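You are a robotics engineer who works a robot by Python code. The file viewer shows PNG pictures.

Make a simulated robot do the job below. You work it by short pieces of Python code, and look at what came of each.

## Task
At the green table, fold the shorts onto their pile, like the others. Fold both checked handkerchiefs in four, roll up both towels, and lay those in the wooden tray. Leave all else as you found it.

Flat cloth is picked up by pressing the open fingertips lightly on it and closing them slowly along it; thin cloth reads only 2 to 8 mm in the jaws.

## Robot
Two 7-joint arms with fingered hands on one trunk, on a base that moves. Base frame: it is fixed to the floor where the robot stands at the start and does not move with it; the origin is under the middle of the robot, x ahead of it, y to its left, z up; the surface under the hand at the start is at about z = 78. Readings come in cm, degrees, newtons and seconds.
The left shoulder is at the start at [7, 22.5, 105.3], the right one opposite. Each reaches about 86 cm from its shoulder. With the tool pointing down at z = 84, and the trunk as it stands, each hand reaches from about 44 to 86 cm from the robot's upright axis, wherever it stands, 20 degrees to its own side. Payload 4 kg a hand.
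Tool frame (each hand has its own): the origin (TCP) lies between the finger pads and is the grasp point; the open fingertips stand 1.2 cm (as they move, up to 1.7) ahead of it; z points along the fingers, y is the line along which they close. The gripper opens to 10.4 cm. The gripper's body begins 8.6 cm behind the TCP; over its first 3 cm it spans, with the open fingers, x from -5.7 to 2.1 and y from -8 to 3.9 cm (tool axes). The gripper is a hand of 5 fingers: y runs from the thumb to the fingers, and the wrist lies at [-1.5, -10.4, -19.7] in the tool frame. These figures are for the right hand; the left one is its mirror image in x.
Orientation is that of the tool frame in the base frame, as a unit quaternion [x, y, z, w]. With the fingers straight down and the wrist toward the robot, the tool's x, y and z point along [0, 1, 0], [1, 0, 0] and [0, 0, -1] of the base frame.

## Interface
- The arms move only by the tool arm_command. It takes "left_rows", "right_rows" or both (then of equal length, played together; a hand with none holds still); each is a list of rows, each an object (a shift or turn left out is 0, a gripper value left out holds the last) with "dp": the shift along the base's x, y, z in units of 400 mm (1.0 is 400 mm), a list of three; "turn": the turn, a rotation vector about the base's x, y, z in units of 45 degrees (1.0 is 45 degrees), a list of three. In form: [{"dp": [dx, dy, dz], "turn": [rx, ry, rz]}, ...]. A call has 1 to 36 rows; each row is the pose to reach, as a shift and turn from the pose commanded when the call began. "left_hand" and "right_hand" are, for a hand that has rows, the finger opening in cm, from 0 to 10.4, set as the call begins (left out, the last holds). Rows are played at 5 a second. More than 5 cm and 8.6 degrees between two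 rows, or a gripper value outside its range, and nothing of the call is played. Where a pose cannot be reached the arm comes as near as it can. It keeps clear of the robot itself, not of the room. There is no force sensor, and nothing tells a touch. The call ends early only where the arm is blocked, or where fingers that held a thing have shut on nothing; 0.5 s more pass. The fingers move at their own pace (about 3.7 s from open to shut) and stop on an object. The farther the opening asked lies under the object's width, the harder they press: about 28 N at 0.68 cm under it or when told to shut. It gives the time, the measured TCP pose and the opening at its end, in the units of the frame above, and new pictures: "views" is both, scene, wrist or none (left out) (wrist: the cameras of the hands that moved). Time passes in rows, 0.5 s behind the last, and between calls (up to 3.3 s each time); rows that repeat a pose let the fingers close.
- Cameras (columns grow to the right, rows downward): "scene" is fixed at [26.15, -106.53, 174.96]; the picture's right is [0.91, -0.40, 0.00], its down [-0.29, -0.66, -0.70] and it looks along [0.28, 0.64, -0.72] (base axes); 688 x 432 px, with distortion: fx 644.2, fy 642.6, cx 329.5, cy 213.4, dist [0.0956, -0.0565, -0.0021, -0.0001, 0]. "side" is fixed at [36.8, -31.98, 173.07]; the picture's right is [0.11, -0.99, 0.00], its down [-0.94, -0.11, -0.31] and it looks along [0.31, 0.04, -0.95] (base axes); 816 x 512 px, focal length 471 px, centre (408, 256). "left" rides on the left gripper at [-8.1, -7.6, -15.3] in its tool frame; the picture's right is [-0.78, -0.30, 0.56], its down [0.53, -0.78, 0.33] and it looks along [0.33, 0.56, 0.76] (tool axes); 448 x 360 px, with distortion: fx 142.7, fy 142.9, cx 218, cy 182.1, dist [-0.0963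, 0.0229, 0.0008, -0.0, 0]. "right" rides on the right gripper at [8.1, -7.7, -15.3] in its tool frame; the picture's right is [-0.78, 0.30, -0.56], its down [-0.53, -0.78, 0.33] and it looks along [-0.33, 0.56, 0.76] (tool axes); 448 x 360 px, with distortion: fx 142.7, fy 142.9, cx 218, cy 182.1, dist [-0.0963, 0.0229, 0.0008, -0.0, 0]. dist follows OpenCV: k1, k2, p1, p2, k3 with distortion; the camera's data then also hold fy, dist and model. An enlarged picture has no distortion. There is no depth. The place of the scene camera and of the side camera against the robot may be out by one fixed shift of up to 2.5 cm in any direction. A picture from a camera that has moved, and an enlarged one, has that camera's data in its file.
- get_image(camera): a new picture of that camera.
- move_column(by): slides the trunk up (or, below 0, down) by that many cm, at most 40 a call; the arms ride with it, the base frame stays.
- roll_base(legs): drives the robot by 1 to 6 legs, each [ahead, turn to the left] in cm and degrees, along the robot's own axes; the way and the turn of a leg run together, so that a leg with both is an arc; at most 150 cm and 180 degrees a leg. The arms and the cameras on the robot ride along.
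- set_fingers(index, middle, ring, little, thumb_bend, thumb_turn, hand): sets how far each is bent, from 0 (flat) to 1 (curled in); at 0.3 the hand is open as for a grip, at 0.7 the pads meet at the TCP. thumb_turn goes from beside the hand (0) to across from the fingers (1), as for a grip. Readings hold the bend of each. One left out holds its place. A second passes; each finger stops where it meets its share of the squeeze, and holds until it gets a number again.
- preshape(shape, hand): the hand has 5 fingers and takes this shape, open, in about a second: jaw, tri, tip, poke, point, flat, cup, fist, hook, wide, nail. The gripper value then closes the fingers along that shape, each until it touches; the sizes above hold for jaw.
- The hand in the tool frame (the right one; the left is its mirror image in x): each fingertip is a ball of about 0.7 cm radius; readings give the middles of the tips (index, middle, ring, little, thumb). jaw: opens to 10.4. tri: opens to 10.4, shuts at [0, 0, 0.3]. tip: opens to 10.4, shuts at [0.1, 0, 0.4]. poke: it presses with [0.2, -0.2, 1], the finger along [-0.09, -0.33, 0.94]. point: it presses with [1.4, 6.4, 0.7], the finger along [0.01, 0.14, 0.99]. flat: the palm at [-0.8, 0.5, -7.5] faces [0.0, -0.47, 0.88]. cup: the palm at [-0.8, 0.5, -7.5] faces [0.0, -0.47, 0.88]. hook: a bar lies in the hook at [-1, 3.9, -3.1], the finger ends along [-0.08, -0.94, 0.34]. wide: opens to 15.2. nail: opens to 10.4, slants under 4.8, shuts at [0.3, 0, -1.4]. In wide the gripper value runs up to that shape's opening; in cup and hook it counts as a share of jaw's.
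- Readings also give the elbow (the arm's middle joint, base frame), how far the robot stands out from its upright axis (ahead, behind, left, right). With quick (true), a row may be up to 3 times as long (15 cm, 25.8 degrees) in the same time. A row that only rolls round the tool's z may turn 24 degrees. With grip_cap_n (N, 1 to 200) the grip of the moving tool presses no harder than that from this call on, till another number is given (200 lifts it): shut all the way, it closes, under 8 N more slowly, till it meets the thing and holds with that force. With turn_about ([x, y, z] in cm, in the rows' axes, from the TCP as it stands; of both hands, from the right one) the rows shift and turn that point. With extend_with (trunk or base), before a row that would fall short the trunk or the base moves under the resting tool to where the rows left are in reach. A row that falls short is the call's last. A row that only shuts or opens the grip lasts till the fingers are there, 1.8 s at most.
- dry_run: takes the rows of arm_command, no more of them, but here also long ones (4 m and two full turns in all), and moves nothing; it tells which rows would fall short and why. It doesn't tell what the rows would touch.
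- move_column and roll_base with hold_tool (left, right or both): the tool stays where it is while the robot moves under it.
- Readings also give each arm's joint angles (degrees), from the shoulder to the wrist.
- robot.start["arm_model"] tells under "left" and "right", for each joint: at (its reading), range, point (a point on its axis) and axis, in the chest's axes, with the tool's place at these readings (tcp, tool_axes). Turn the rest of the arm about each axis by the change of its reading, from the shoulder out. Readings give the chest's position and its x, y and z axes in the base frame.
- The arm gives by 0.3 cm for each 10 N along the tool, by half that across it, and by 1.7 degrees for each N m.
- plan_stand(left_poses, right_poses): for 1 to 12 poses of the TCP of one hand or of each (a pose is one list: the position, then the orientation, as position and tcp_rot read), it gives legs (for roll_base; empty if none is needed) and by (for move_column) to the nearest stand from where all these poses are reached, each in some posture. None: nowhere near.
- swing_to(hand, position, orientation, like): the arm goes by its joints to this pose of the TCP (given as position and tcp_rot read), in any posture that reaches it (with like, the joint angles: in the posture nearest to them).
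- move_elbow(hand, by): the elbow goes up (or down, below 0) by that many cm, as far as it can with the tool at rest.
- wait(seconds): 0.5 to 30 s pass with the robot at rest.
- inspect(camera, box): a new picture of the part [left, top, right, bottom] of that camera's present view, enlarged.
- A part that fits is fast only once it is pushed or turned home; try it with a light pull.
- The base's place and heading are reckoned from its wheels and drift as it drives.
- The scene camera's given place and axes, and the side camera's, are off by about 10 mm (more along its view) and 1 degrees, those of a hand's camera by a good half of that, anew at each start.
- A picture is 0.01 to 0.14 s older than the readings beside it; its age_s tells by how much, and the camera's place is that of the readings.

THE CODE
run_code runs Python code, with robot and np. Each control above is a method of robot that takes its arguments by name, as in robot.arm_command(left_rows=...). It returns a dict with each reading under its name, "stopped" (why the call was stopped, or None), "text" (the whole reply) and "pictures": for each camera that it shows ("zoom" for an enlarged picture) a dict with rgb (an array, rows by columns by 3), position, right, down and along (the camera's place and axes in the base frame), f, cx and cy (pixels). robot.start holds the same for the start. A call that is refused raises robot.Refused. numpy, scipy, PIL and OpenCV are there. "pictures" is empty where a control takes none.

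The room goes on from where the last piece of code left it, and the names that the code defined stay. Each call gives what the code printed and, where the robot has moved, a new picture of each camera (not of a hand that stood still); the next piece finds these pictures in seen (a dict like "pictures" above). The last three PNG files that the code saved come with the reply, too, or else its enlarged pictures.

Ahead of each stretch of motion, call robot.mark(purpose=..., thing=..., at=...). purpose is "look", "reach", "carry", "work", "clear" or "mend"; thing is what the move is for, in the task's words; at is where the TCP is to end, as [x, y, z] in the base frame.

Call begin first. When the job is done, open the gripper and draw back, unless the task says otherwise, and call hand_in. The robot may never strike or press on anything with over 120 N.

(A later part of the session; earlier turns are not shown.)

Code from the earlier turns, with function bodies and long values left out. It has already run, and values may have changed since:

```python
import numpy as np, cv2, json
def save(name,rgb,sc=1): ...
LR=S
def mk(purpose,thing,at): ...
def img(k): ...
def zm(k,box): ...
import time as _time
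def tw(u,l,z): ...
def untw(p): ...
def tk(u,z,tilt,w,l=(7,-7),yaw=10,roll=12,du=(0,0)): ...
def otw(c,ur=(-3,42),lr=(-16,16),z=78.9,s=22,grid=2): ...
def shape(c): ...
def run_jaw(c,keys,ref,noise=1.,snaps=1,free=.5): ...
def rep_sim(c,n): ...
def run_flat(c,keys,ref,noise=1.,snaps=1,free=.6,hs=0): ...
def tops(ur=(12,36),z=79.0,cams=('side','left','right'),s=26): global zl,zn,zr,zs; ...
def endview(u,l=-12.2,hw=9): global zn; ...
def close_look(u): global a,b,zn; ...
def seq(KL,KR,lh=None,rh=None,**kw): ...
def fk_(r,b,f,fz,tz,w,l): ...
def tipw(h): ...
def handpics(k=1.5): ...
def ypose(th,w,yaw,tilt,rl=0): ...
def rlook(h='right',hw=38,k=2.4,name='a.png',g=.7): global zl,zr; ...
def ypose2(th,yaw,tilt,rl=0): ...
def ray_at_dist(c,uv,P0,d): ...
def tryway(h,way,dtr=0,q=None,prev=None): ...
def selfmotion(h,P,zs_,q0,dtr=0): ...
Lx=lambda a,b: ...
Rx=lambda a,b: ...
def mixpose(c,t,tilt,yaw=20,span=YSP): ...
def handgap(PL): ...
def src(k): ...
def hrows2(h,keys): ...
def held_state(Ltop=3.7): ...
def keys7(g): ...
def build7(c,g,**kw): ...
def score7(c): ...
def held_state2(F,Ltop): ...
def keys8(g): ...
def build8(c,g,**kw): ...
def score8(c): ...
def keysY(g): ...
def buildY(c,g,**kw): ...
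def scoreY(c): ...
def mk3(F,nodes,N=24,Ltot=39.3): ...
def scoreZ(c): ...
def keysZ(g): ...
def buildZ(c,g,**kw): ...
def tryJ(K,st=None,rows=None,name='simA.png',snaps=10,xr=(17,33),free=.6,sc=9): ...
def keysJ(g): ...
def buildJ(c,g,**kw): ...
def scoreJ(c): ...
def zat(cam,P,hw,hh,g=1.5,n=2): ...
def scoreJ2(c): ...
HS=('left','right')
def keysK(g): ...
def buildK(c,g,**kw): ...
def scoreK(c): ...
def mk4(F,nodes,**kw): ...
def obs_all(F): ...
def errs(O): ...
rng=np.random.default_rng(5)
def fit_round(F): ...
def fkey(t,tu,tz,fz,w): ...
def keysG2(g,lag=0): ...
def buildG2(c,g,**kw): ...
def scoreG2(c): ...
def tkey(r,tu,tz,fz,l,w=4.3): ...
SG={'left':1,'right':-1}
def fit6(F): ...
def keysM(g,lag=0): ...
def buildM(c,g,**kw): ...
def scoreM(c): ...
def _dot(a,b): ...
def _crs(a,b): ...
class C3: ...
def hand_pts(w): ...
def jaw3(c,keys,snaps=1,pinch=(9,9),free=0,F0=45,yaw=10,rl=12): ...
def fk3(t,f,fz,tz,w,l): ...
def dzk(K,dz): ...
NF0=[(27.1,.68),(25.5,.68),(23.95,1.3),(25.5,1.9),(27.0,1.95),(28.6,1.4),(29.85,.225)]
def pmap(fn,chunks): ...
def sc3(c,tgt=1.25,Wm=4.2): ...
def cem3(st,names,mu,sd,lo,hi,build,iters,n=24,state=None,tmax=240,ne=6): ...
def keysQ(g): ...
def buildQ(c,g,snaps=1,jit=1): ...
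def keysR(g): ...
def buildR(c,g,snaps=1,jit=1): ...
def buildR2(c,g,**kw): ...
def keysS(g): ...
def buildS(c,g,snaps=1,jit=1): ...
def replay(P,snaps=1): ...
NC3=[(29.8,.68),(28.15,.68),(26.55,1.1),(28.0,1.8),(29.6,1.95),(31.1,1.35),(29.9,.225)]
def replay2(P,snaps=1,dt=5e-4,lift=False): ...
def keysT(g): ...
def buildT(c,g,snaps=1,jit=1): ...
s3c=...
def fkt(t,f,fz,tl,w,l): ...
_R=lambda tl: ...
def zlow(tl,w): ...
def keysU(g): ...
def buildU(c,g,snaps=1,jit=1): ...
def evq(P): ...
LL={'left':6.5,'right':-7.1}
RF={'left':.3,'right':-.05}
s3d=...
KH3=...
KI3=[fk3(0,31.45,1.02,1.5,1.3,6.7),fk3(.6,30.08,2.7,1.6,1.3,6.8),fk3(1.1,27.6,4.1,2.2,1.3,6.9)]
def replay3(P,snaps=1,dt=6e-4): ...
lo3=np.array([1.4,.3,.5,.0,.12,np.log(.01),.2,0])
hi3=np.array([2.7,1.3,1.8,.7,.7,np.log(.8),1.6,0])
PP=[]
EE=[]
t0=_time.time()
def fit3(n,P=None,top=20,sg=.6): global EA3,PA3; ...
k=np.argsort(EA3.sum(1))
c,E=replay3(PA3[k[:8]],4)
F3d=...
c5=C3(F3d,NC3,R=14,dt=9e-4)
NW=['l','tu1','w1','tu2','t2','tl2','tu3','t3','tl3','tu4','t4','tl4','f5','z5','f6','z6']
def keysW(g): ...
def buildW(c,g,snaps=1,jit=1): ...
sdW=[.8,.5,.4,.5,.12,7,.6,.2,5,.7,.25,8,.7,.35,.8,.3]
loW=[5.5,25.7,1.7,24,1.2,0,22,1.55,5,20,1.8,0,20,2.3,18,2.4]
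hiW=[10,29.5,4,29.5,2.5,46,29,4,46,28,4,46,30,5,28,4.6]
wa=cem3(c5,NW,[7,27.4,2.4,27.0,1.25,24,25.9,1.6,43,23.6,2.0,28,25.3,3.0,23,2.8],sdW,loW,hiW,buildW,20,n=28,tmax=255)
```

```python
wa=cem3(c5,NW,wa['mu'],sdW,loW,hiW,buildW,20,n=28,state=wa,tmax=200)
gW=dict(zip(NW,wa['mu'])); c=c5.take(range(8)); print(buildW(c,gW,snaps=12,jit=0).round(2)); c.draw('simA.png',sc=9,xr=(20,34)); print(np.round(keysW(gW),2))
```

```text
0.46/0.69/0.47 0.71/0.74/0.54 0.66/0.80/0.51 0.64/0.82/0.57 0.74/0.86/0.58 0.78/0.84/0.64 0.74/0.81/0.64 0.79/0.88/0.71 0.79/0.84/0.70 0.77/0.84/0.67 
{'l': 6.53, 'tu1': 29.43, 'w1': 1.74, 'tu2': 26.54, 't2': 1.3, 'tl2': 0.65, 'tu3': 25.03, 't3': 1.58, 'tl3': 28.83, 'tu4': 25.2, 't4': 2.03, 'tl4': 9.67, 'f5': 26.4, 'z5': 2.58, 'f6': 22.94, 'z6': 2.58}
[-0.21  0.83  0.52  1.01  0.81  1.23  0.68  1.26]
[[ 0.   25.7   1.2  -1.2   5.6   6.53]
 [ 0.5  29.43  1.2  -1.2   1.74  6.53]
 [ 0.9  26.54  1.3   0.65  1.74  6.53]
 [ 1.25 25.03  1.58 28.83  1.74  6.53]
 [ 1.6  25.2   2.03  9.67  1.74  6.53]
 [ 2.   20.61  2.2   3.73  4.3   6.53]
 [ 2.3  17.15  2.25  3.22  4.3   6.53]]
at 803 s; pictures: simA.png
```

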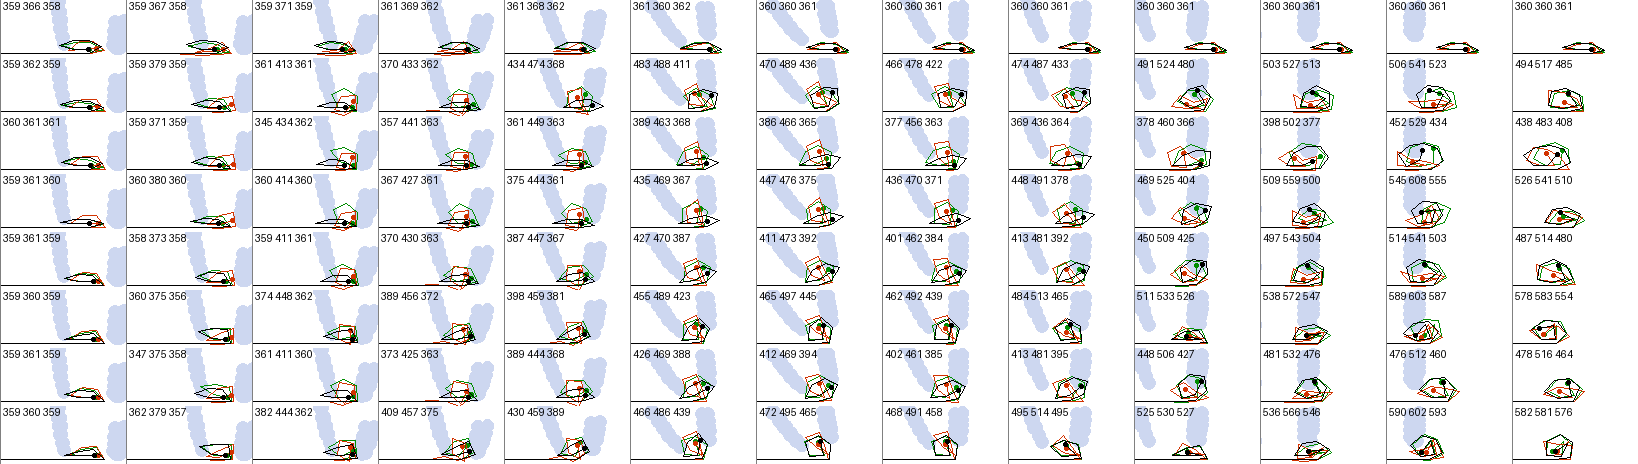

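```python
F2=np.array([[2.2,.66,.8,.34,.4,1,9],[1.8,.73,1.0,.4,.4,1,9],[2.15,.5,.9,.36,.35,1,9],[2.05,.9,1.2,.46,.45,1,9],[1.85,.5,1.15,.3,.35,1,9],[2.1,.4,.8,.3,.3,1,9],[1.9,.8,1.0,.24,.4,0,.7],[1.7,.6,1.3,.2,.4,1,1.4],[2.2,.9,.8,.7,.45,1,9],[2.0,.6,1.4,.45,.35,1,1.2]])
def mk5(F,nodes,dt=4e-4,N=16):
    c=mk4(F,nodes,N=N,Ltot=39.3/24*N); c.dt=dt; c.ks=.2/dt**2; c.kc=.06/dt**2; return c
d0=mk5(F2,NC3,N=24); run_jaw(d0,[fkey(0,25.4,1.2,1.2,7),fkey(.5,26.1,1.2,1.2,7)],0,noise=0,free=.4); d0.log=[]; d0.x00=d0.x[:,0].real.copy(); print(np.round(shape(d0),1)[[0,2,3,4]])
def tkey2(t,tu,tz,tl,w): r=np.radians(tl); return (t,tu+(w+1.5)*np.cos(r),tz+(w+1.5)*np.sin(r),tz,w)
NX=['w','a1','l1','a2','a3','l3','a4','t4','l4','a5','t5','l5','a6','t6','l6']
def keysX(g,lag=0):
    w=g['w']; K=[tkey2(0,25.6,1.2,g['l1'],w),tkey2(.4,g['a1'],1.2,g['l1'],w),tkey2(.8,g['a2'],1.2,-3,w),tkey2(1.15,g['a3'],1.25,g['l3'],w),tkey2(1.5,g['a4'],g['t4'],g['l4'],w),tkey2(1.85,g['a5'],g['t5'],g['l5'],w),tkey2(2.25,g['a6'],g['t6'],g['l6'],w)]
    return [k[:4]+(k[4]+lag,) for k in K]
def buildX(c,g,**kw):
    nz=kw.pop('noise',.8); c.capold=None; run_jaw(c,keysX(g,rng.uniform(0,.6,c.nb)*(nz>0)),0,noise=nz,free=0,**kw)
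def scoreX(c):
    tn,neg,a,b,h,s0=shape(c); W=b-a
    return np.clip((tn-360)/180,-1,1.15)+.1*np.minimum(c.x[:,-1].imag,2)+.1*np.minimum(h,3)-.4-.15*np.maximum(0,W-4.5)-.004*np.maximum(0,neg-30)-.1*np.maximum(0,np.abs(c.x00-c.x[:,0].real)-.6)-.002*np.clip(c.fmax-60,0,300)
def cem2(st,names,mu,sd,lo,hi,build,score,n=48,state=None,tmax=240,ne=9):
    s_=state or {'mu':np.array(mu,float),'sd':np.array(sd,float)}; t0=_time.time()
    def ev(P): c=rep_sim(st,len(P)); build(c,dict(zip(names,np.repeat(P,st.nb,0).T))); return np.nan_to_num(score(c),nan=-1).reshape(len(P),-1).mean(1)
    while _time.time()-t0<tmax:
        P=np.clip(s_['mu']+s_['sd']*rng.standard_normal((n,len(mu))),lo,hi); P[0]=s_['mu']; S=np.concatenate(pmap(ev,[P[:n//2],P[n//2:]])); k=np.argsort(-S)[:ne]
        s_['mu']=.25*s_['mu']+.75*P[k].mean(0); s_['sd']=.72*s_['sd']+.28*P[k].std(0)+.02*np.array(sd); print('%.2f/%.2f/%.2f'%(S[0],S[k[0]],S.mean()),end=' ')
    print(); print(dict(zip(names,np.round(s_['mu'],2).tolist()))); return s_
sdX=[.35,.5,4,.5,.5,7,.6,.15,5,.7,.2,7,.8,.15,5]; loX=[2.6,26,15,26,24,-3,22,1.3,5,20,1.8,0,17,2.1,0]; hiX=[4.6,30,42,30.5,30,46,29,3,46,28,3.5,46,26,3,30]
xa=cem2(d0,NX,[3.6,28.0,30,28.4,27.3,15,26.4,1.45,40,23.8,1.9,28,20.8,2.2,10],sdX,loX,hiX,buildX,scoreX,tmax=235)
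gX=dict(zip(NX,xa['mu'])); c=rep_sim(d0,1); buildX(c,gX,noise=0,snaps=12); print(np.round(shape(c),1)[[0,2,3,4]],c.fmax.round()); c.run(.5,None,1); c.draw('simA.png',xr=(21,35),h=6,sc=8.5)
```

```text
[[363.9 361.3 363.7 364.2 361.1 361.4 361.4 361.1 366.4 365.2]
 [ 26.7  26.5  26.7  26.7  26.5  26.7  26.5  26.5  26.6  26.7]
 [ 31.7  31.7  31.7  31.7  31.7  31.7  31.7  31.7  31.5  31.6]
 [  1.7   1.4   1.7   1.8   1.4   1.6   1.4   1.4   2.    1.9]]
-0.19/-0.16/-0.23 -0.17/-0.16/-0.20 -0.16/-0.15/-0.18 -0.17/-0.15/-0.18 -0.16/-0.15/-0.17 -0.16/-0.15/-0.17 -0.16/-0.15/-0.17 -0.15/-0.14/-0.17 -0.15/-0.13/-0.16 -0.14/-0.14/-0.16 -0.15/-0.13/-0.16 -0.14/-0.13/-0.15 -0.14/-0.13/-0.15 -0.13/-0.13/-0.15 -0.13/-0.12/-0.16 -0.13/-0.12/-0.15 -0.13/-0.12/-0.14 -0.12/-0.12/-0.14 -0.12/-0.11/-0.14 -0.13/-0.11/-0.13 -0.11/-0.10/-0.13 -0.11/-0.10/-0.13 -0.10/-0.09/-0.13 -0.10/-0.10/-0.12 -0.10/-0.10/-0.12 -0.11/-0.09/-0.11 -0.10/-0.10/-0.12 -0.10/-0.09/-0.11 -0.11/-0.09/-0.11 -0.10/-0.09/-0.11 -0.11/-0.09/-0.11 -0.10/-0.09/-0.10 -0.10/-0.09/-0.11 -0.09/-0.09/-0.10 -0.10/-0.09/-0.10 -0.11/-0.09/-0.10 
{'w': 4.07, 'a1': 26.75, 'l1': 39.36, 'a2': 26.63, 'a3': 27.32, 'l3': 30.43, 'a4': 28.86, 't4': 1.98, 'l4': 43.84, 'a5': 25.29, 't5': 2.33, 'l5': 29.7, 'a6': 21.11, 't6': 2.33, 'l6': 12.35}
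[[333.3 360.  352.7 359.8 359.9 359.7 360.2 359.8 363.1 360.1]
 [ 28.6  28.9  28.8  28.6  29.   28.9  28.2  28.   28.   28.5]
 [ 32.1  32.5  32.3  32.2  32.6  32.5  32.3  32.2  32.   32.2]
 [  3.    2.5   2.7   2.6   2.5   2.6   2.    2.    2.3   2.5]] [ 6. 10.  6. 10. 11.  5. 10. 12.  7.  6.]
at 803 s; pictures: simA.png
```

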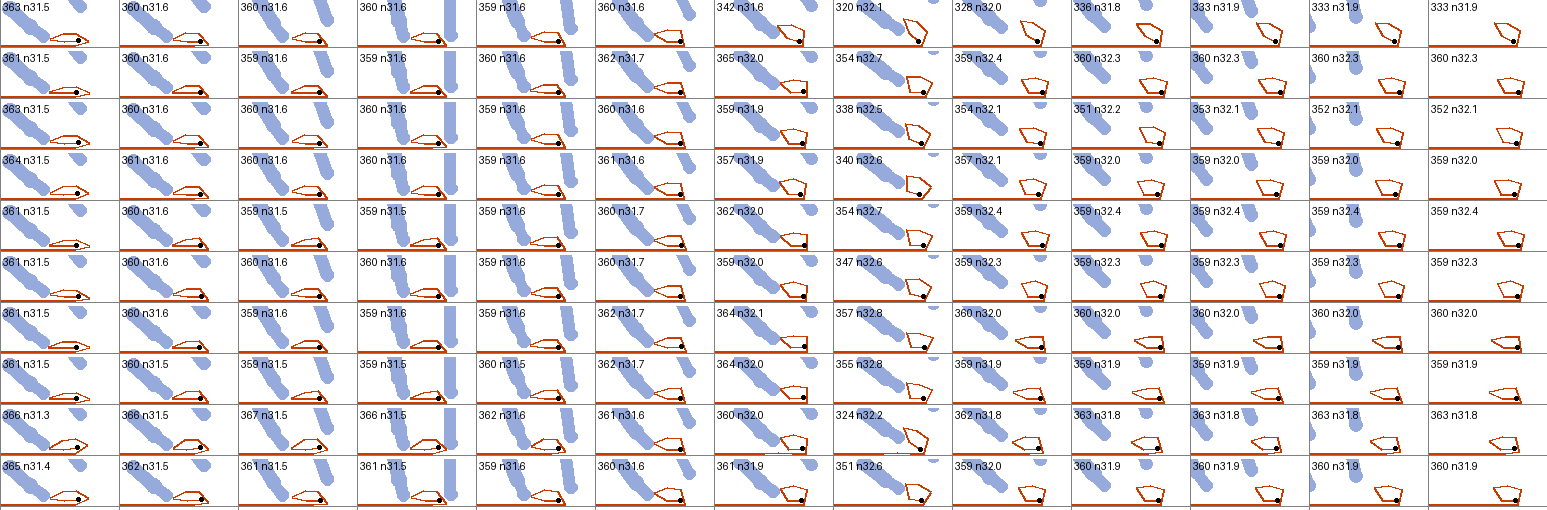

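```python
d1=c; d1.log=[]; d1.capold=None; d1.x00=d1.x[:,0].real.copy(); d1.dt=7e-4; d1.ks=.2/d1.dt**2; d1.kc=.06/d1.dt**2; d1.run(.2,None,1); d1.log=[]
NZ=['u0','z0','s0','d1','z1','s1','d2','z2','s2','d3','z3','s3','d4','z4','s4']
def keysZ(g):
    u1=g['u0']-g['d1']; u2=u1-g['d2']; u3=u2-g['d3']; u4=u3-g['d4']
    return [(0,g['u0']+.6,g['z0']+.6,g['s0']),(.15,g['u0'],g['z0'],g['s0']),(.6,u1,g['z1'],g['s1']),(1.05,u2,g['z2'],g['s2']),(1.5,u3,g['z3'],g['s3']),(1.95,u4,g['z4'],g['s4'])]
def buildZ(c,g,**kw): c.capold=None; run_flat(c,keysZ(g),0,noise=kw.pop('noise',1.),free=0,**kw)
loZ=[30,.85,15,0,.85,15,0,1.0,15,0,1.2,15,0,1.4,15]; hiZ=[38,4,52,5,4,52,5,4.5,52,5,4.6,52,5,4.6,52]; sdZ=[.7,.4,6,.7,.4,6,.7,.4,6,.7,.4,6,.7,.4,6]
za=cem2(d1,NZ,[34.4,1.4,32,2.4,1.8,38,2.6,2.6,44,2.6,3.1,44,2.6,3.3,42],sdZ,loZ,hiZ,buildZ,scoreX,n=64,tmax=100,ne=10)
c=rep_sim(d1,1); buildZ(c,dict(zip(NZ,za['mu'])),noise=0,snaps=10); print(np.round(shape(c),1)[[0,2,3,4]],c.fmax.round()); c.run(.5,None,1); c.draw('simA.png',xr=(21,36),h=6,sc=9)
NJ2=['f0','z0','d1','z1','d2','z2','d3','z3','d4','z4']
def keysJ2(g):
    u1=g['f0']-g['d1']; u2=u1-g['d2']; u3=u2-g['d3']; u4=u3-g['d4']
    return [(0,g['f0']+.4,g['z0']+.4,2.6,5.5),(.15,g['f0'],g['z0'],2.4,5.5),(.6,u1,g['z1'],2.3,5.5),(1.05,u2,g['z2'],2.3,5.5),(1.5,u3,g['z3'],2.3,5.5),(1.95,u4,g['z4'],2.3,5.5)]
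def buildJ2(c,g,**kw): c.capold=None; run_jaw(c,keysJ2(g),0,noise=kw.pop('noise',1.),free=0,**kw)
zb=cem2(d1,NJ2,[33.3,1.4,2.0,2.0,2.2,2.8,2.3,3.1,2.3,3.2],[.4,.4,.7,.4,.7,.4,.7,.4,.7,.4],[32.8,.8,0,.8,0,1,0,1.2,0,1.4],[35,4,5,4,5,4.5,5,4.6,5,4.6],buildJ2,scoreX,n=64,tmax=100,ne=10)
c=rep_sim(d1,1); buildJ2(c,dict(zip(NJ2,zb['mu'])),noise=0,snaps=10); print(np.round(shape(c),1)[[0,2,3,4]],c.fmax.round()); c.run(.5,None,1); c.draw('simB.png',xr=(21,36),h=6,sc=9)
```

```text
0.14/0.24/-0.05 0.13/0.31/-0.02 0.20/0.31/-0.01 0.23/0.31/-0.02 0.30/0.30/0.04 0.22/0.33/0.06 0.31/0.39/0.12 0.32/0.39/0.14 0.32/0.39/0.16 0.34/0.40/0.19 0.41/0.41/0.24 0.39/0.39/0.27 0.38/0.40/0.26 0.40/0.41/0.30 0.40/0.42/0.31 0.41/0.41/0.31 0.41/0.41/0.32 0.42/0.42/0.33 0.40/0.42/0.33 0.42/0.43/0.32 0.40/0.43/0.31 0.42/0.42/0.35 0.43/0.43/0.37 0.40/0.42/0.37 0.42/0.42/0.37 0.41/0.42/0.36 
{'u0': 34.91, 'z0': 0.93, 's0': 31.63, 'd1': 2.36, 'z1': 0.91, 's1': 50.6, 'd2': 2.23, 'z2': 2.42, 's2': 50.87, 'd3': 2.72, 'z3': 3.54, 's3': 47.77, 'd4': 4.11, 'z4': 3.33, 's4': 50.64}
[[362.4 361.3 375.4 557.3 361.3 361.8 575.  360.5 540.6 567.7]
 [ 25.6  25.6  24.8  23.4  25.6  25.5  22.8  25.7  23.8  21.7]
 [ 30.   30.   29.6  27.8  30.   29.9  27.1  30.8  27.9  26.3]
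 [  2.9   2.8   2.9   3.    2.8   2.8   2.8   1.9   3.3   2.9]] [ 7.  9.  6.  8. 10.  9.  7.  7.  9.  8.]
0.01/0.25/-0.05 0.10/0.26/-0.01 0.24/0.33/0.04 0.26/0.36/0.08 0.35/0.40/0.12 0.36/0.36/0.15 0.35/0.40/0.19 0.31/0.37/0.17 0.36/0.40/0.21 0.39/0.40/0.24 0.40/0.40/0.20 0.37/0.40/0.26 0.22/0.41/0.23 0.39/0.40/0.25 0.39/0.42/0.27 0.27/0.40/0.28 0.38/0.42/0.30 0.27/0.41/0.26 0.38/0.41/0.29 0.39/0.45/0.32 0.28/0.47/0.30 0.40/0.50/0.30 0.23/0.43/0.32 0.37/0.42/0.31 0.38/0.43/0.30 0.41/0.43/0.33 0.26/0.41/0.31 0.26/0.48/0.31 
{'f0': 32.89, 'z0': 0.9, 'd1': 1.89, 'z1': 2.48, 'd2': 2.17, 'z2': 3.45, 'd3': 2.6, 'z3': 2.92, 'd4': 3.16, 'z4': 1.72}
[[361.1 362.4 370.9 556.5 376.9 361.4 593.  360.5 576.5 568. ]
 [ 26.1  25.8  25.3  24.4  24.8  25.9  23.7  26.3  23.5  21.7]
 [ 30.7  30.4  30.2  28.4  30.   30.4  28.   31.5  27.9  26.7]
 [  2.8   2.6   2.6   2.7   2.3   2.8   2.9   1.8   3.    2.7]] [ 3.  7.  7. 20.  5.  4. 19.  3. 19. 19.]
at 803 s; pictures: simA.png, simB.png
```

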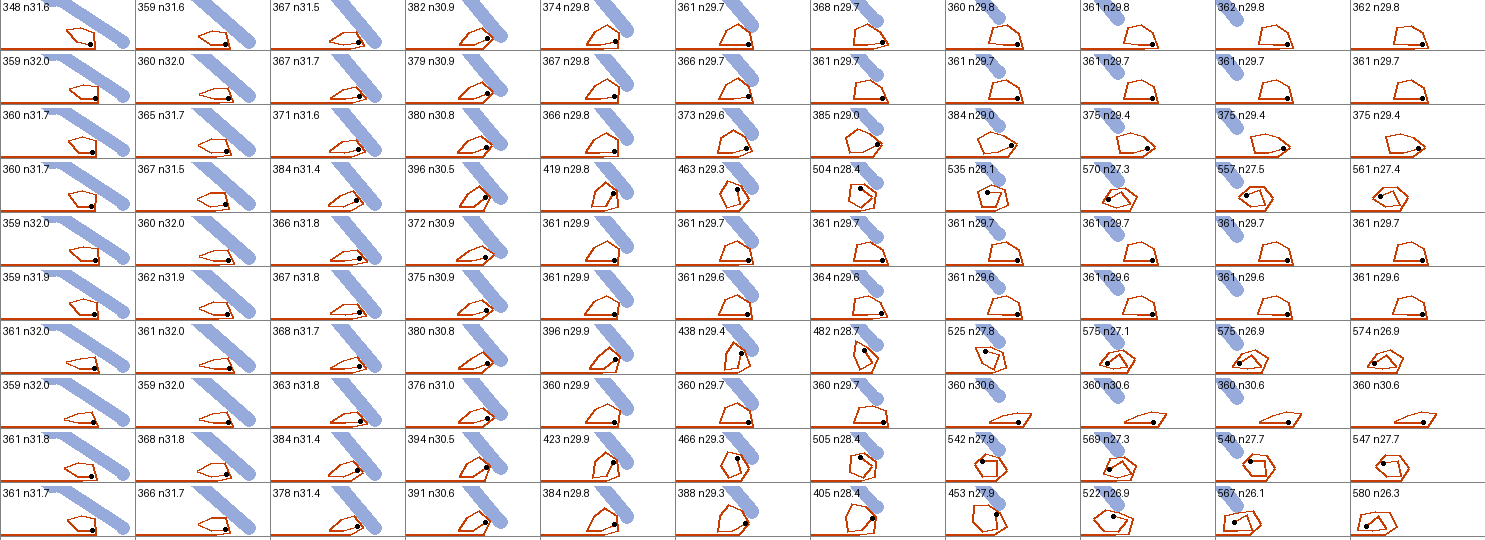

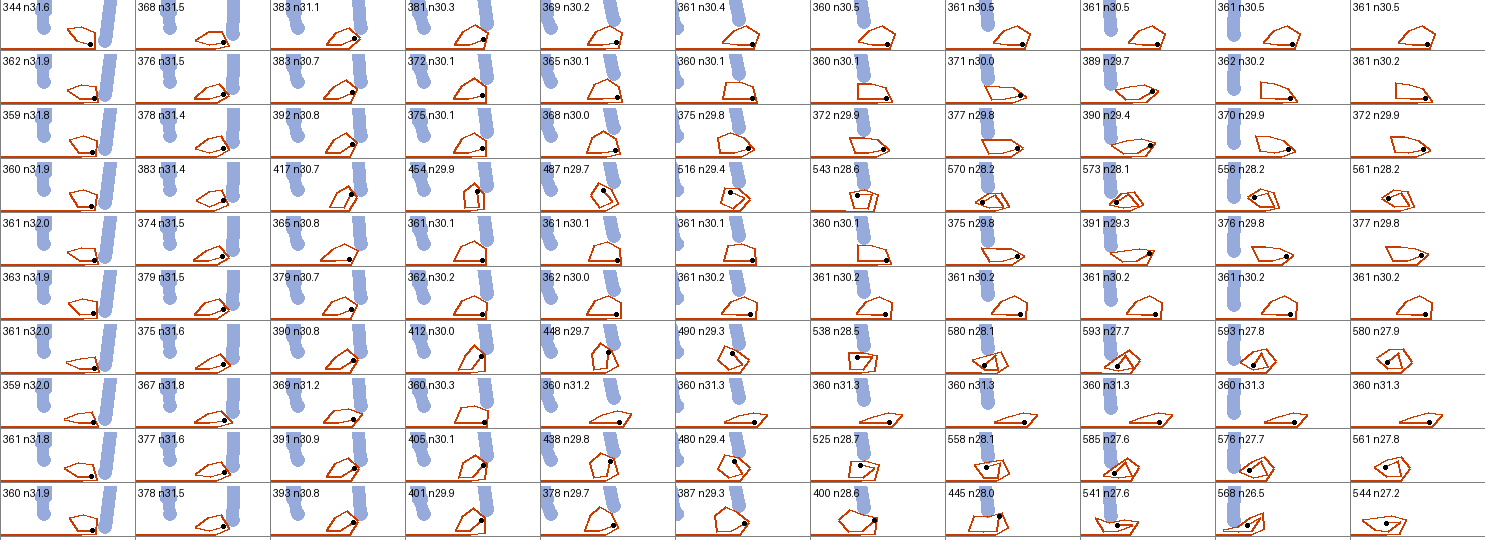

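```python
F2b=F2.copy(); F2b[:,1]=[.8,.85,.6,.95,.7,.55,.9,.75,1.0,.65]
d2=mk5(F2b,NC3,N=24,dt=5e-4); run_jaw(d2,[fkey(0,25.4,1.2,1.2,7),fkey(.5,26.1,1.2,1.2,7)],0,noise=0,free=.4); d2.log=[]; d2.x00=d2.x[:,0].real.copy()
NY2=['w','a1','t1','a2','t2','l2','a3','t3','l3','a4','t4','l4','a5','t5','l5','a6','t6','l6','a7','l7']
def keysY2(g,lag=0):
    w=g['w']; K=[tkey2(0,25.6,1.2,35,w),tkey2(.3,g['a1'],g['t1'],35,w),tkey2(.6,g['a2'],g['t2'],g['l2'],w),tkey2(.95,g['a3'],g['t3'],g['l3'],w),tkey2(1.3,g['a4'],g['t4'],g['l4'],w),tkey2(1.65,g['a5'],g['t5'],g['l5'],w),tkey2(2.0,g['a6'],g['t6'],g['l6'],w),tkey2(2.35,g['a7'],2.2,g['l7'],w)]
    return [k[:2]+(np.maximum(k[2],.85),k[3],k[4]+lag) for k in K]
def buildY2(c,g,**kw):
    nz=kw.pop('noise',.8); c.capold=None; run_jaw(c,keysY2(g,rng.uniform(0,.6,c.nb)*(nz>0)),0,noise=nz,free=0,**kw)
sdY=[.35,.4,.12,.4,.25,7,.4,.2,3,.5,.2,7,.6,.2,6,.7,.2,7,.8,5]; loY=[2.6,26,1.2,27,1.2,0,26,1.2,-10,24,1.3,-8,22,1.4,0,20,1.8,0,17,0]; hiY=[4.6,29,2,31,3,46,31,3,30,30,3,46,29,3,46,28,3.5,46,26,30]
ya=cem2(d2,NY2,[3.4,27.4,1.25,28.9,2.0,25,28.3,1.5,-6,27.0,1.5,10,25.4,1.7,28,23.2,2.1,18,20.4,8],sdY,loY,hiY,buildY2,scoreX,n=56,tmax=235)
gY2=dict(zip(NY2,ya['mu'])); c=rep_sim(d2,1); buildY2(c,gY2,noise=0,snaps=13); print(np.round(shape(c),1)[[0,2,3,4]],c.fmax.round()); c.run(.5,None,1); c.draw('simA.png',xr=(21,35),h=6,sc=8); print(np.round(keysY2(gY2),2))
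```

```text
-0.17/0.06/-0.16 -0.10/0.05/-0.15 -0.04/0.11/-0.11 -0.03/0.09/-0.13 0.05/0.11/-0.10 0.13/0.15/-0.09 0.07/0.29/-0.07 0.02/0.12/-0.06 0.12/0.12/-0.07 0.13/0.16/-0.03 0.14/0.20/-0.05 0.15/0.15/-0.01 0.15/0.22/0.01 0.14/0.23/0.02 0.18/0.23/0.01 0.12/0.23/0.06 0.16/0.34/0.06 0.12/0.29/0.05 0.25/0.29/0.06 0.16/0.45/0.09 0.20/0.39/0.10 0.40/0.40/0.09 0.21/0.33/0.12 0.30/0.42/0.15 0.39/0.46/0.16 0.28/0.32/0.16 0.27/0.39/0.15 0.41/0.42/0.15 0.24/0.51/0.15 0.27/0.39/0.13 0.30/0.39/0.18 0.25/0.41/0.18 0.30/0.59/0.18 0.23/0.47/0.20 0.30/0.47/0.18 0.25/0.40/0.17 0.36/0.48/0.20 0.30/0.43/0.19 0.44/0.46/0.21 0.20/0.45/0.20 0.27/0.52/0.22 
{'w': 3.77, 'a1': 27.93, 't1': 1.22, 'a2': 29.99, 't2': 2.64, 'l2': 35.76, 'a3': 28.26, 't3': 1.37, 'l3': -7.42, 'a4': 26.91, 't4': 1.56, 'l4': 5.28, 'a5': 25.02, 't5': 1.52, 'l5': 17.7, 'a6': 22.93, 't6': 2.15, 'l6': 15.99, 'a7': 19.13, 'l7': 2.7}
[[359.2 359.4 361.4 359.  359.2 361.  360.4 360.4 563.7 492.1]
 [ 29.   29.5  26.4  29.2  29.3  26.3  27.8  26.7  24.9  22.7]
 [ 33.6  33.1  30.9  33.4  33.4  30.6  32.8  31.9  29.   27.5]
 [  1.9   2.5   2.8   2.2   2.5   2.8   1.5   1.9   3.    2.6]] [76. 71. 52. 69. 62. 52.  5. 12. 33. 22.]
[[ 0.   29.92  4.22  1.2   3.77]
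 [ 0.3  32.25  4.24  1.22  3.77]
 [ 0.6  34.27  5.72  2.64  3.77]
 [ 0.95 33.49  0.85  1.37  3.77]
 [ 1.3  32.16  2.05  1.56  3.77]
 [ 1.65 30.04  3.12  1.52  3.77]
 [ 2.   27.99  3.6   2.15  3.77]
 [ 2.35 24.39  2.45  2.2   3.77]]
at 803 s; pictures: simA.png
```

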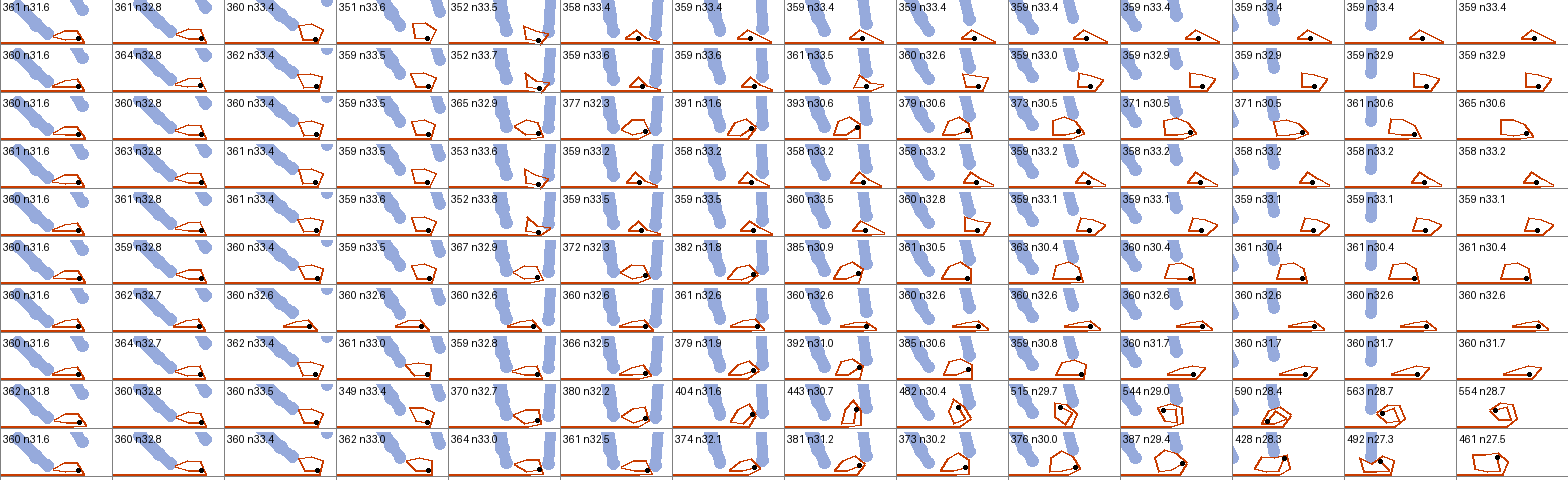

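```python
d3=rep_sim(d1,1); d3.mcc=np.array([.8,.85,.6,.95,.7,.55,.9,.75,1.0,.65]); d3.dt=5e-4; d3.ks=.2/d3.dt**2; d3.kc=.06/d3.dt**2; d3.run(.2,None,1); d3.log=[]; print(np.round(shape(d3),1)[[2,3,4]])
NP=['w','a0','t0','a1','t1','l1','a2','t2','l2','a3','t3','l3','f4','z4','f5','z5']
def keysP(g,lag=0):
    w=g['w']; K=[tkey2(0,27.4,g['t0'],-3,4.3),tkey2(.35,g['a0'],g['t0'],-3,w),tkey2(.7,g['a1'],g['t1'],g['l1'],w),tkey2(1.05,g['a2'],g['t2'],g['l2'],w),tkey2(1.4,g['a3'],g['t3'],g['l3'],w),(1.85,g['f4'],g['z4'],2.2,4.3),(2.15,g['f5'],g['z5'],2.25,4.3)]
    return [k[:2]+(np.maximum(k[2],.85),k[3],k[4]+lag*(i>0)) for i,k in enumerate(K)]
def buildP(c,g,**kw):
    nz=kw.pop('noise',.8); c.capold=None; run_jaw(c,keysP(g,rng.uniform(0,.6,c.nb)*(nz>0)),0,noise=nz,free=0,**kw)
sdP=[.4,.4,.15,.5,.15,7,.6,.2,6,.7,.2,7,.7,.35,.8,.3]; loP=[1.6,26.5,1.2,25,1.25,-5,23,1.4,0,21,1.8,0,20,2.2,18,2.3]; hiP=[4.3,30,2.2,30,3,46,29,3.5,46,28,3.5,46,31,5,29,4.6]
pa=cem2(d3,NP,[2.6,28.0,1.3,27.6,1.3,25,26.6,1.6,42,24.4,2.0,30,26.2,3.1,24,3.0],sdP,loP,hiP,buildP,scoreX,n=56,tmax=200)
gP=dict(zip(NP,pa['mu'])); c=rep_sim(d3,1); buildP(c,gP,noise=0,snaps=13); print(np.round(shape(c),1)[[0,2,3,4]],c.fmax.round()); c.run(.5,None,1); c.draw('simA.png',xr=(21,35),h=6,sc=8); print(np.round(keysP(gP),2))
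```

```text
[[28.1 28.9 28.7 28.6 29.  28.9 28.2 27.9 28.  28.5]
 [31.8 32.5 32.3 32.2 32.6 32.5 32.3 32.2 32.  32.2]
 [ 2.6  2.5  2.7  2.6  2.5  2.6  2.   1.9  2.3  2.5]]
-0.20/-0.07/-0.16 -0.10/-0.06/-0.14 -0.07/-0.06/-0.14 -0.08/-0.06/-0.12 -0.06/-0.06/-0.13 -0.06/-0.05/-0.14 -0.06/-0.05/-0.09 -0.05/-0.02/-0.10 -0.06/-0.03/-0.10 -0.06/-0.05/-0.10 -0.06/-0.05/-0.09 -0.05/-0.05/-0.08 -0.10/-0.05/-0.09 -0.05/-0.05/-0.08 -0.05/0.03/-0.08 -0.09/-0.04/-0.07 -0.07/0.09/-0.08 -0.05/0.02/-0.07 -0.06/-0.05/-0.07 -0.05/0.01/-0.07 -0.06/-0.05/-0.08 -0.00/-0.00/-0.07 -0.06/-0.05/-0.07 -0.05/-0.05/-0.07 -0.06/0.05/-0.07 -0.05/-0.02/-0.07 -0.14/-0.05/-0.08 -0.08/-0.05/-0.09 -0.07/-0.05/-0.08 -0.06/0.02/-0.07 -0.06/0.01/-0.08 -0.05/-0.01/-0.10 -0.05/-0.05/-0.08 -0.05/-0.04/-0.08 -0.07/-0.05/-0.09 -0.06/-0.05/-0.08 -0.07/-0.05/-0.09 -0.09/-0.02/-0.08 -0.08/0.01/-0.08 -0.06/-0.05/-0.08 -0.06/-0.05/-0.08 -0.11/0.00/-0.08 
{'w': 2.19, 'a0': 28.32, 't0': 1.55, 'a1': 28.75, 't1': 1.41, 'l1': 44.16, 'a2': 27.62, 't2': 1.49, 'l2': 35.18, 'a3': 24.74, 't3': 2.37, 'l3': 28.14, 'f4': 26.64, 'z4': 3.42, 'f5': 24.95, 'z5': 2.89}
[[359.5 360.1 359.5 359.6 360.  359.7 360.2 359.8 327.6 360.3]
 [ 28.4  28.4  28.3  28.5  28.4  28.3  28.3  27.5  29.4  28.6]
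 [ 31.8  31.8  31.7  31.8  31.8  31.7  31.8  31.9  32.4  32. ]
 [  3.1   3.1   3.1   3.2   3.    3.1   3.1   2.    3.6   3.1]] [ 2.  6.  4.  5.  7.  3. 17. 41.  9.  7.]
[[ 0.   33.19  1.25  1.55  4.3 ]
 [ 0.35 32.01  1.36  1.55  2.19]
 [ 0.7  31.4   3.98  1.41  2.19]
 [ 1.05 30.64  3.61  1.49  2.19]
 [ 1.4  28.    4.12  2.37  2.19]
 [ 1.85 26.64  3.42  2.2   4.3 ]
 [ 2.15 24.95  2.89  2.25  4.3 ]]
at 803 s; pictures: simA.png
```

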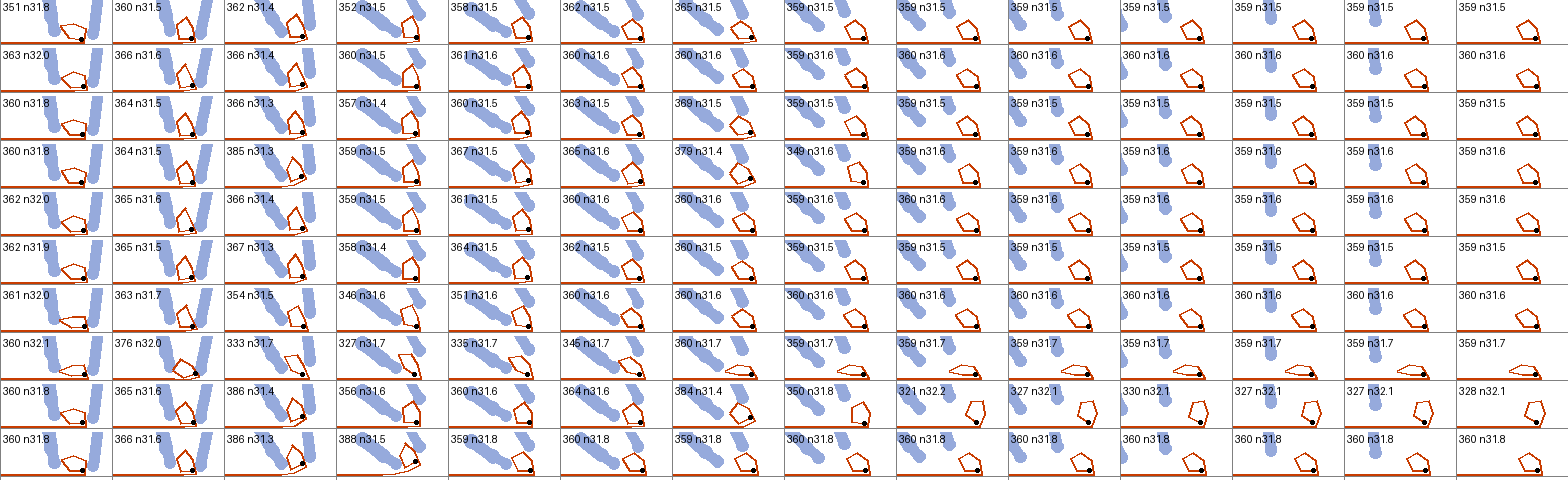

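```python
mk('work','roll up the yellow towel',tk(28.6,1.7,28,4.3)[1][0])
seq([(3,25.6,2.6,16,4.3,6.0),(6,26.2,1.36,29,4.3,5.6),(9,28.2,1.34,29,4.3,5.6),(12,29.5,1.7,27,4.3,5.6)],
    [(3,25.3,2.7,16,4.3,-8.6),(6,25.8,1.46,29,4.3,-9.2),(9,27.4,1.44,29,4.3,-9.2),(12,28.5,1.75,27,4.3,-9.2)])
print(tipw('left'),tipw('right'))
close_look(30); tops(ur=(22,37),z=79.6,cams=('side',),s=26); endview(29,l=-13.2)
```

```text
left step 0.8 cm 4.7 deg [  85.   17. -115.   65.   11.  -30.  113.] [ 47.  41. 107.] (np.float64(9.5), 'wrist/green', 8)
right step 0.8 cm 4.7 deg [  81.   28. -107.   70.   10.  -25.  104.] [ 76. -19. 106.] (np.float64(9.6), 'wrist/green', 8)
[[34.69  4.72  4.39]
 [35.02  6.43  4.  ]
 [35.16  8.06  4.1 ]
 [34.95  9.86  4.84]
 [29.5   5.64  1.71]] [[ 33.66  -8.37   4.48]
 [ 33.9   -9.99   4.12]
 [ 34.21 -11.76   4.15]
 [ 34.02 -13.57   4.87]
 [ 28.53  -9.22   1.67]]
at 806 s; pictures: scene, right, left, side, a.png, top.png, pr.png
```

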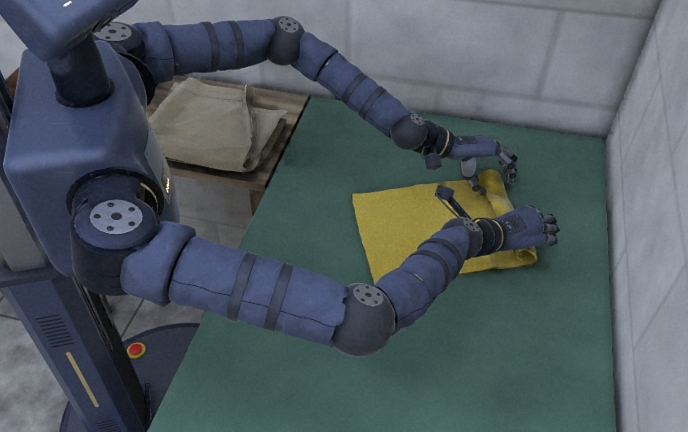

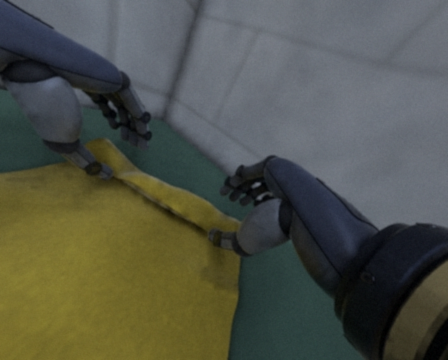

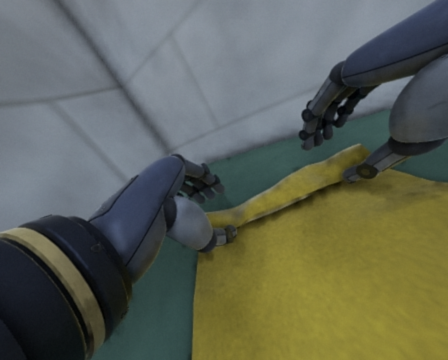

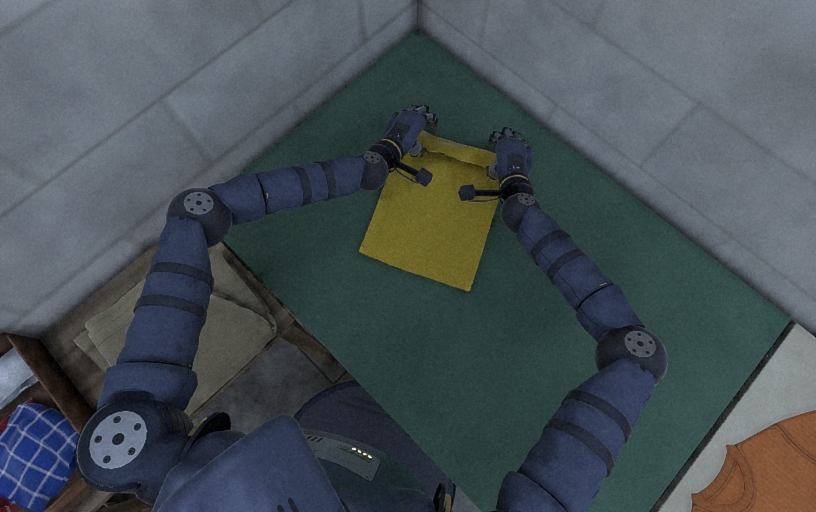

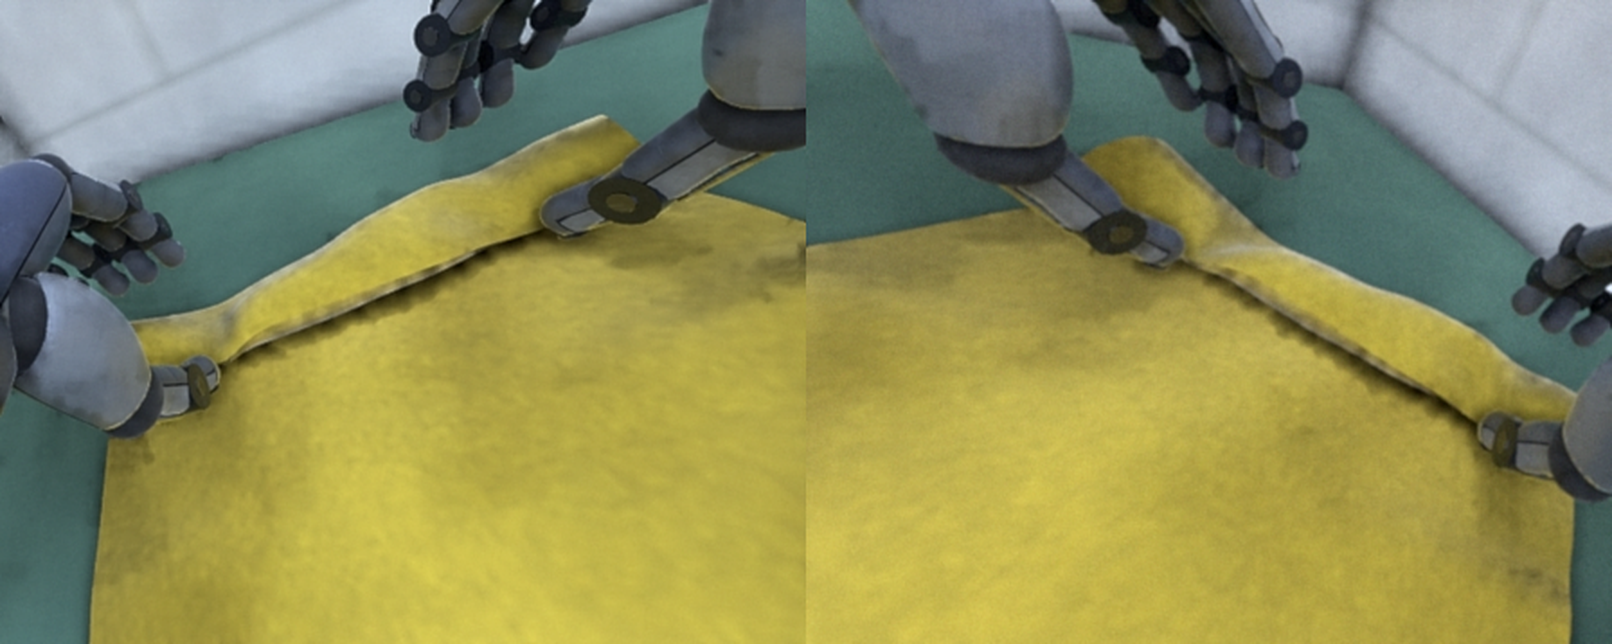

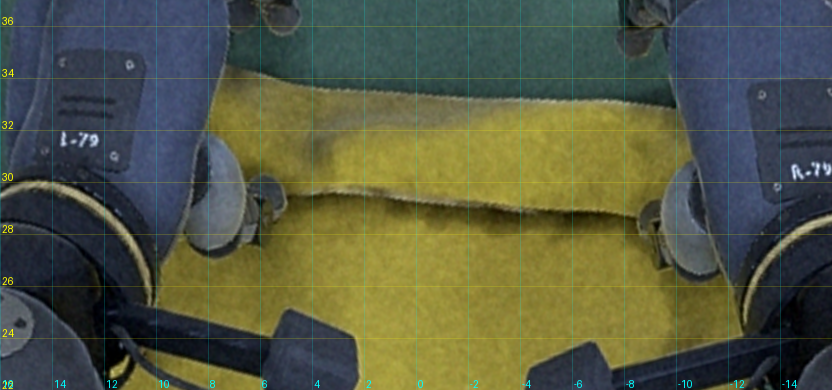

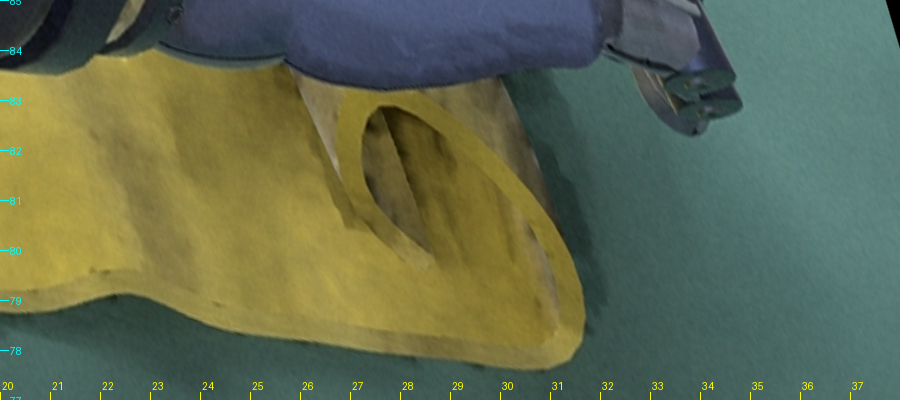

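```python
save('a.png',zat('scene',tw(31.5,3,79.5),48,36,1.5),1.5)
zs=zm('side',[330,100,560,310]); save('top.png',otw(zs,ur=(-3,38),z=78.7,s=19),1)
save('b.png',np.hstack([zat('left',tw(31,-3,79.5),62,45,1.7),zat('right',tw(31.5,1,79.5),62,45,1.7)]),1.8)
def sil(cam,l,us):
    "height at which the ray through the core's top outline passes these u"
    return None
print(untw(img('left')['position']),untw(img('right')['position']),untw(img('scene')['position']),untw(img('side')['position']))
```

```text
[-10.99 -45.82  92.92] [-16.71 -51.53  92.39] [-96.69 -83.87 174.84] [-51.48 -24.78 172.56]
at 806 s; pictures: a.png, top.png, b.png
```

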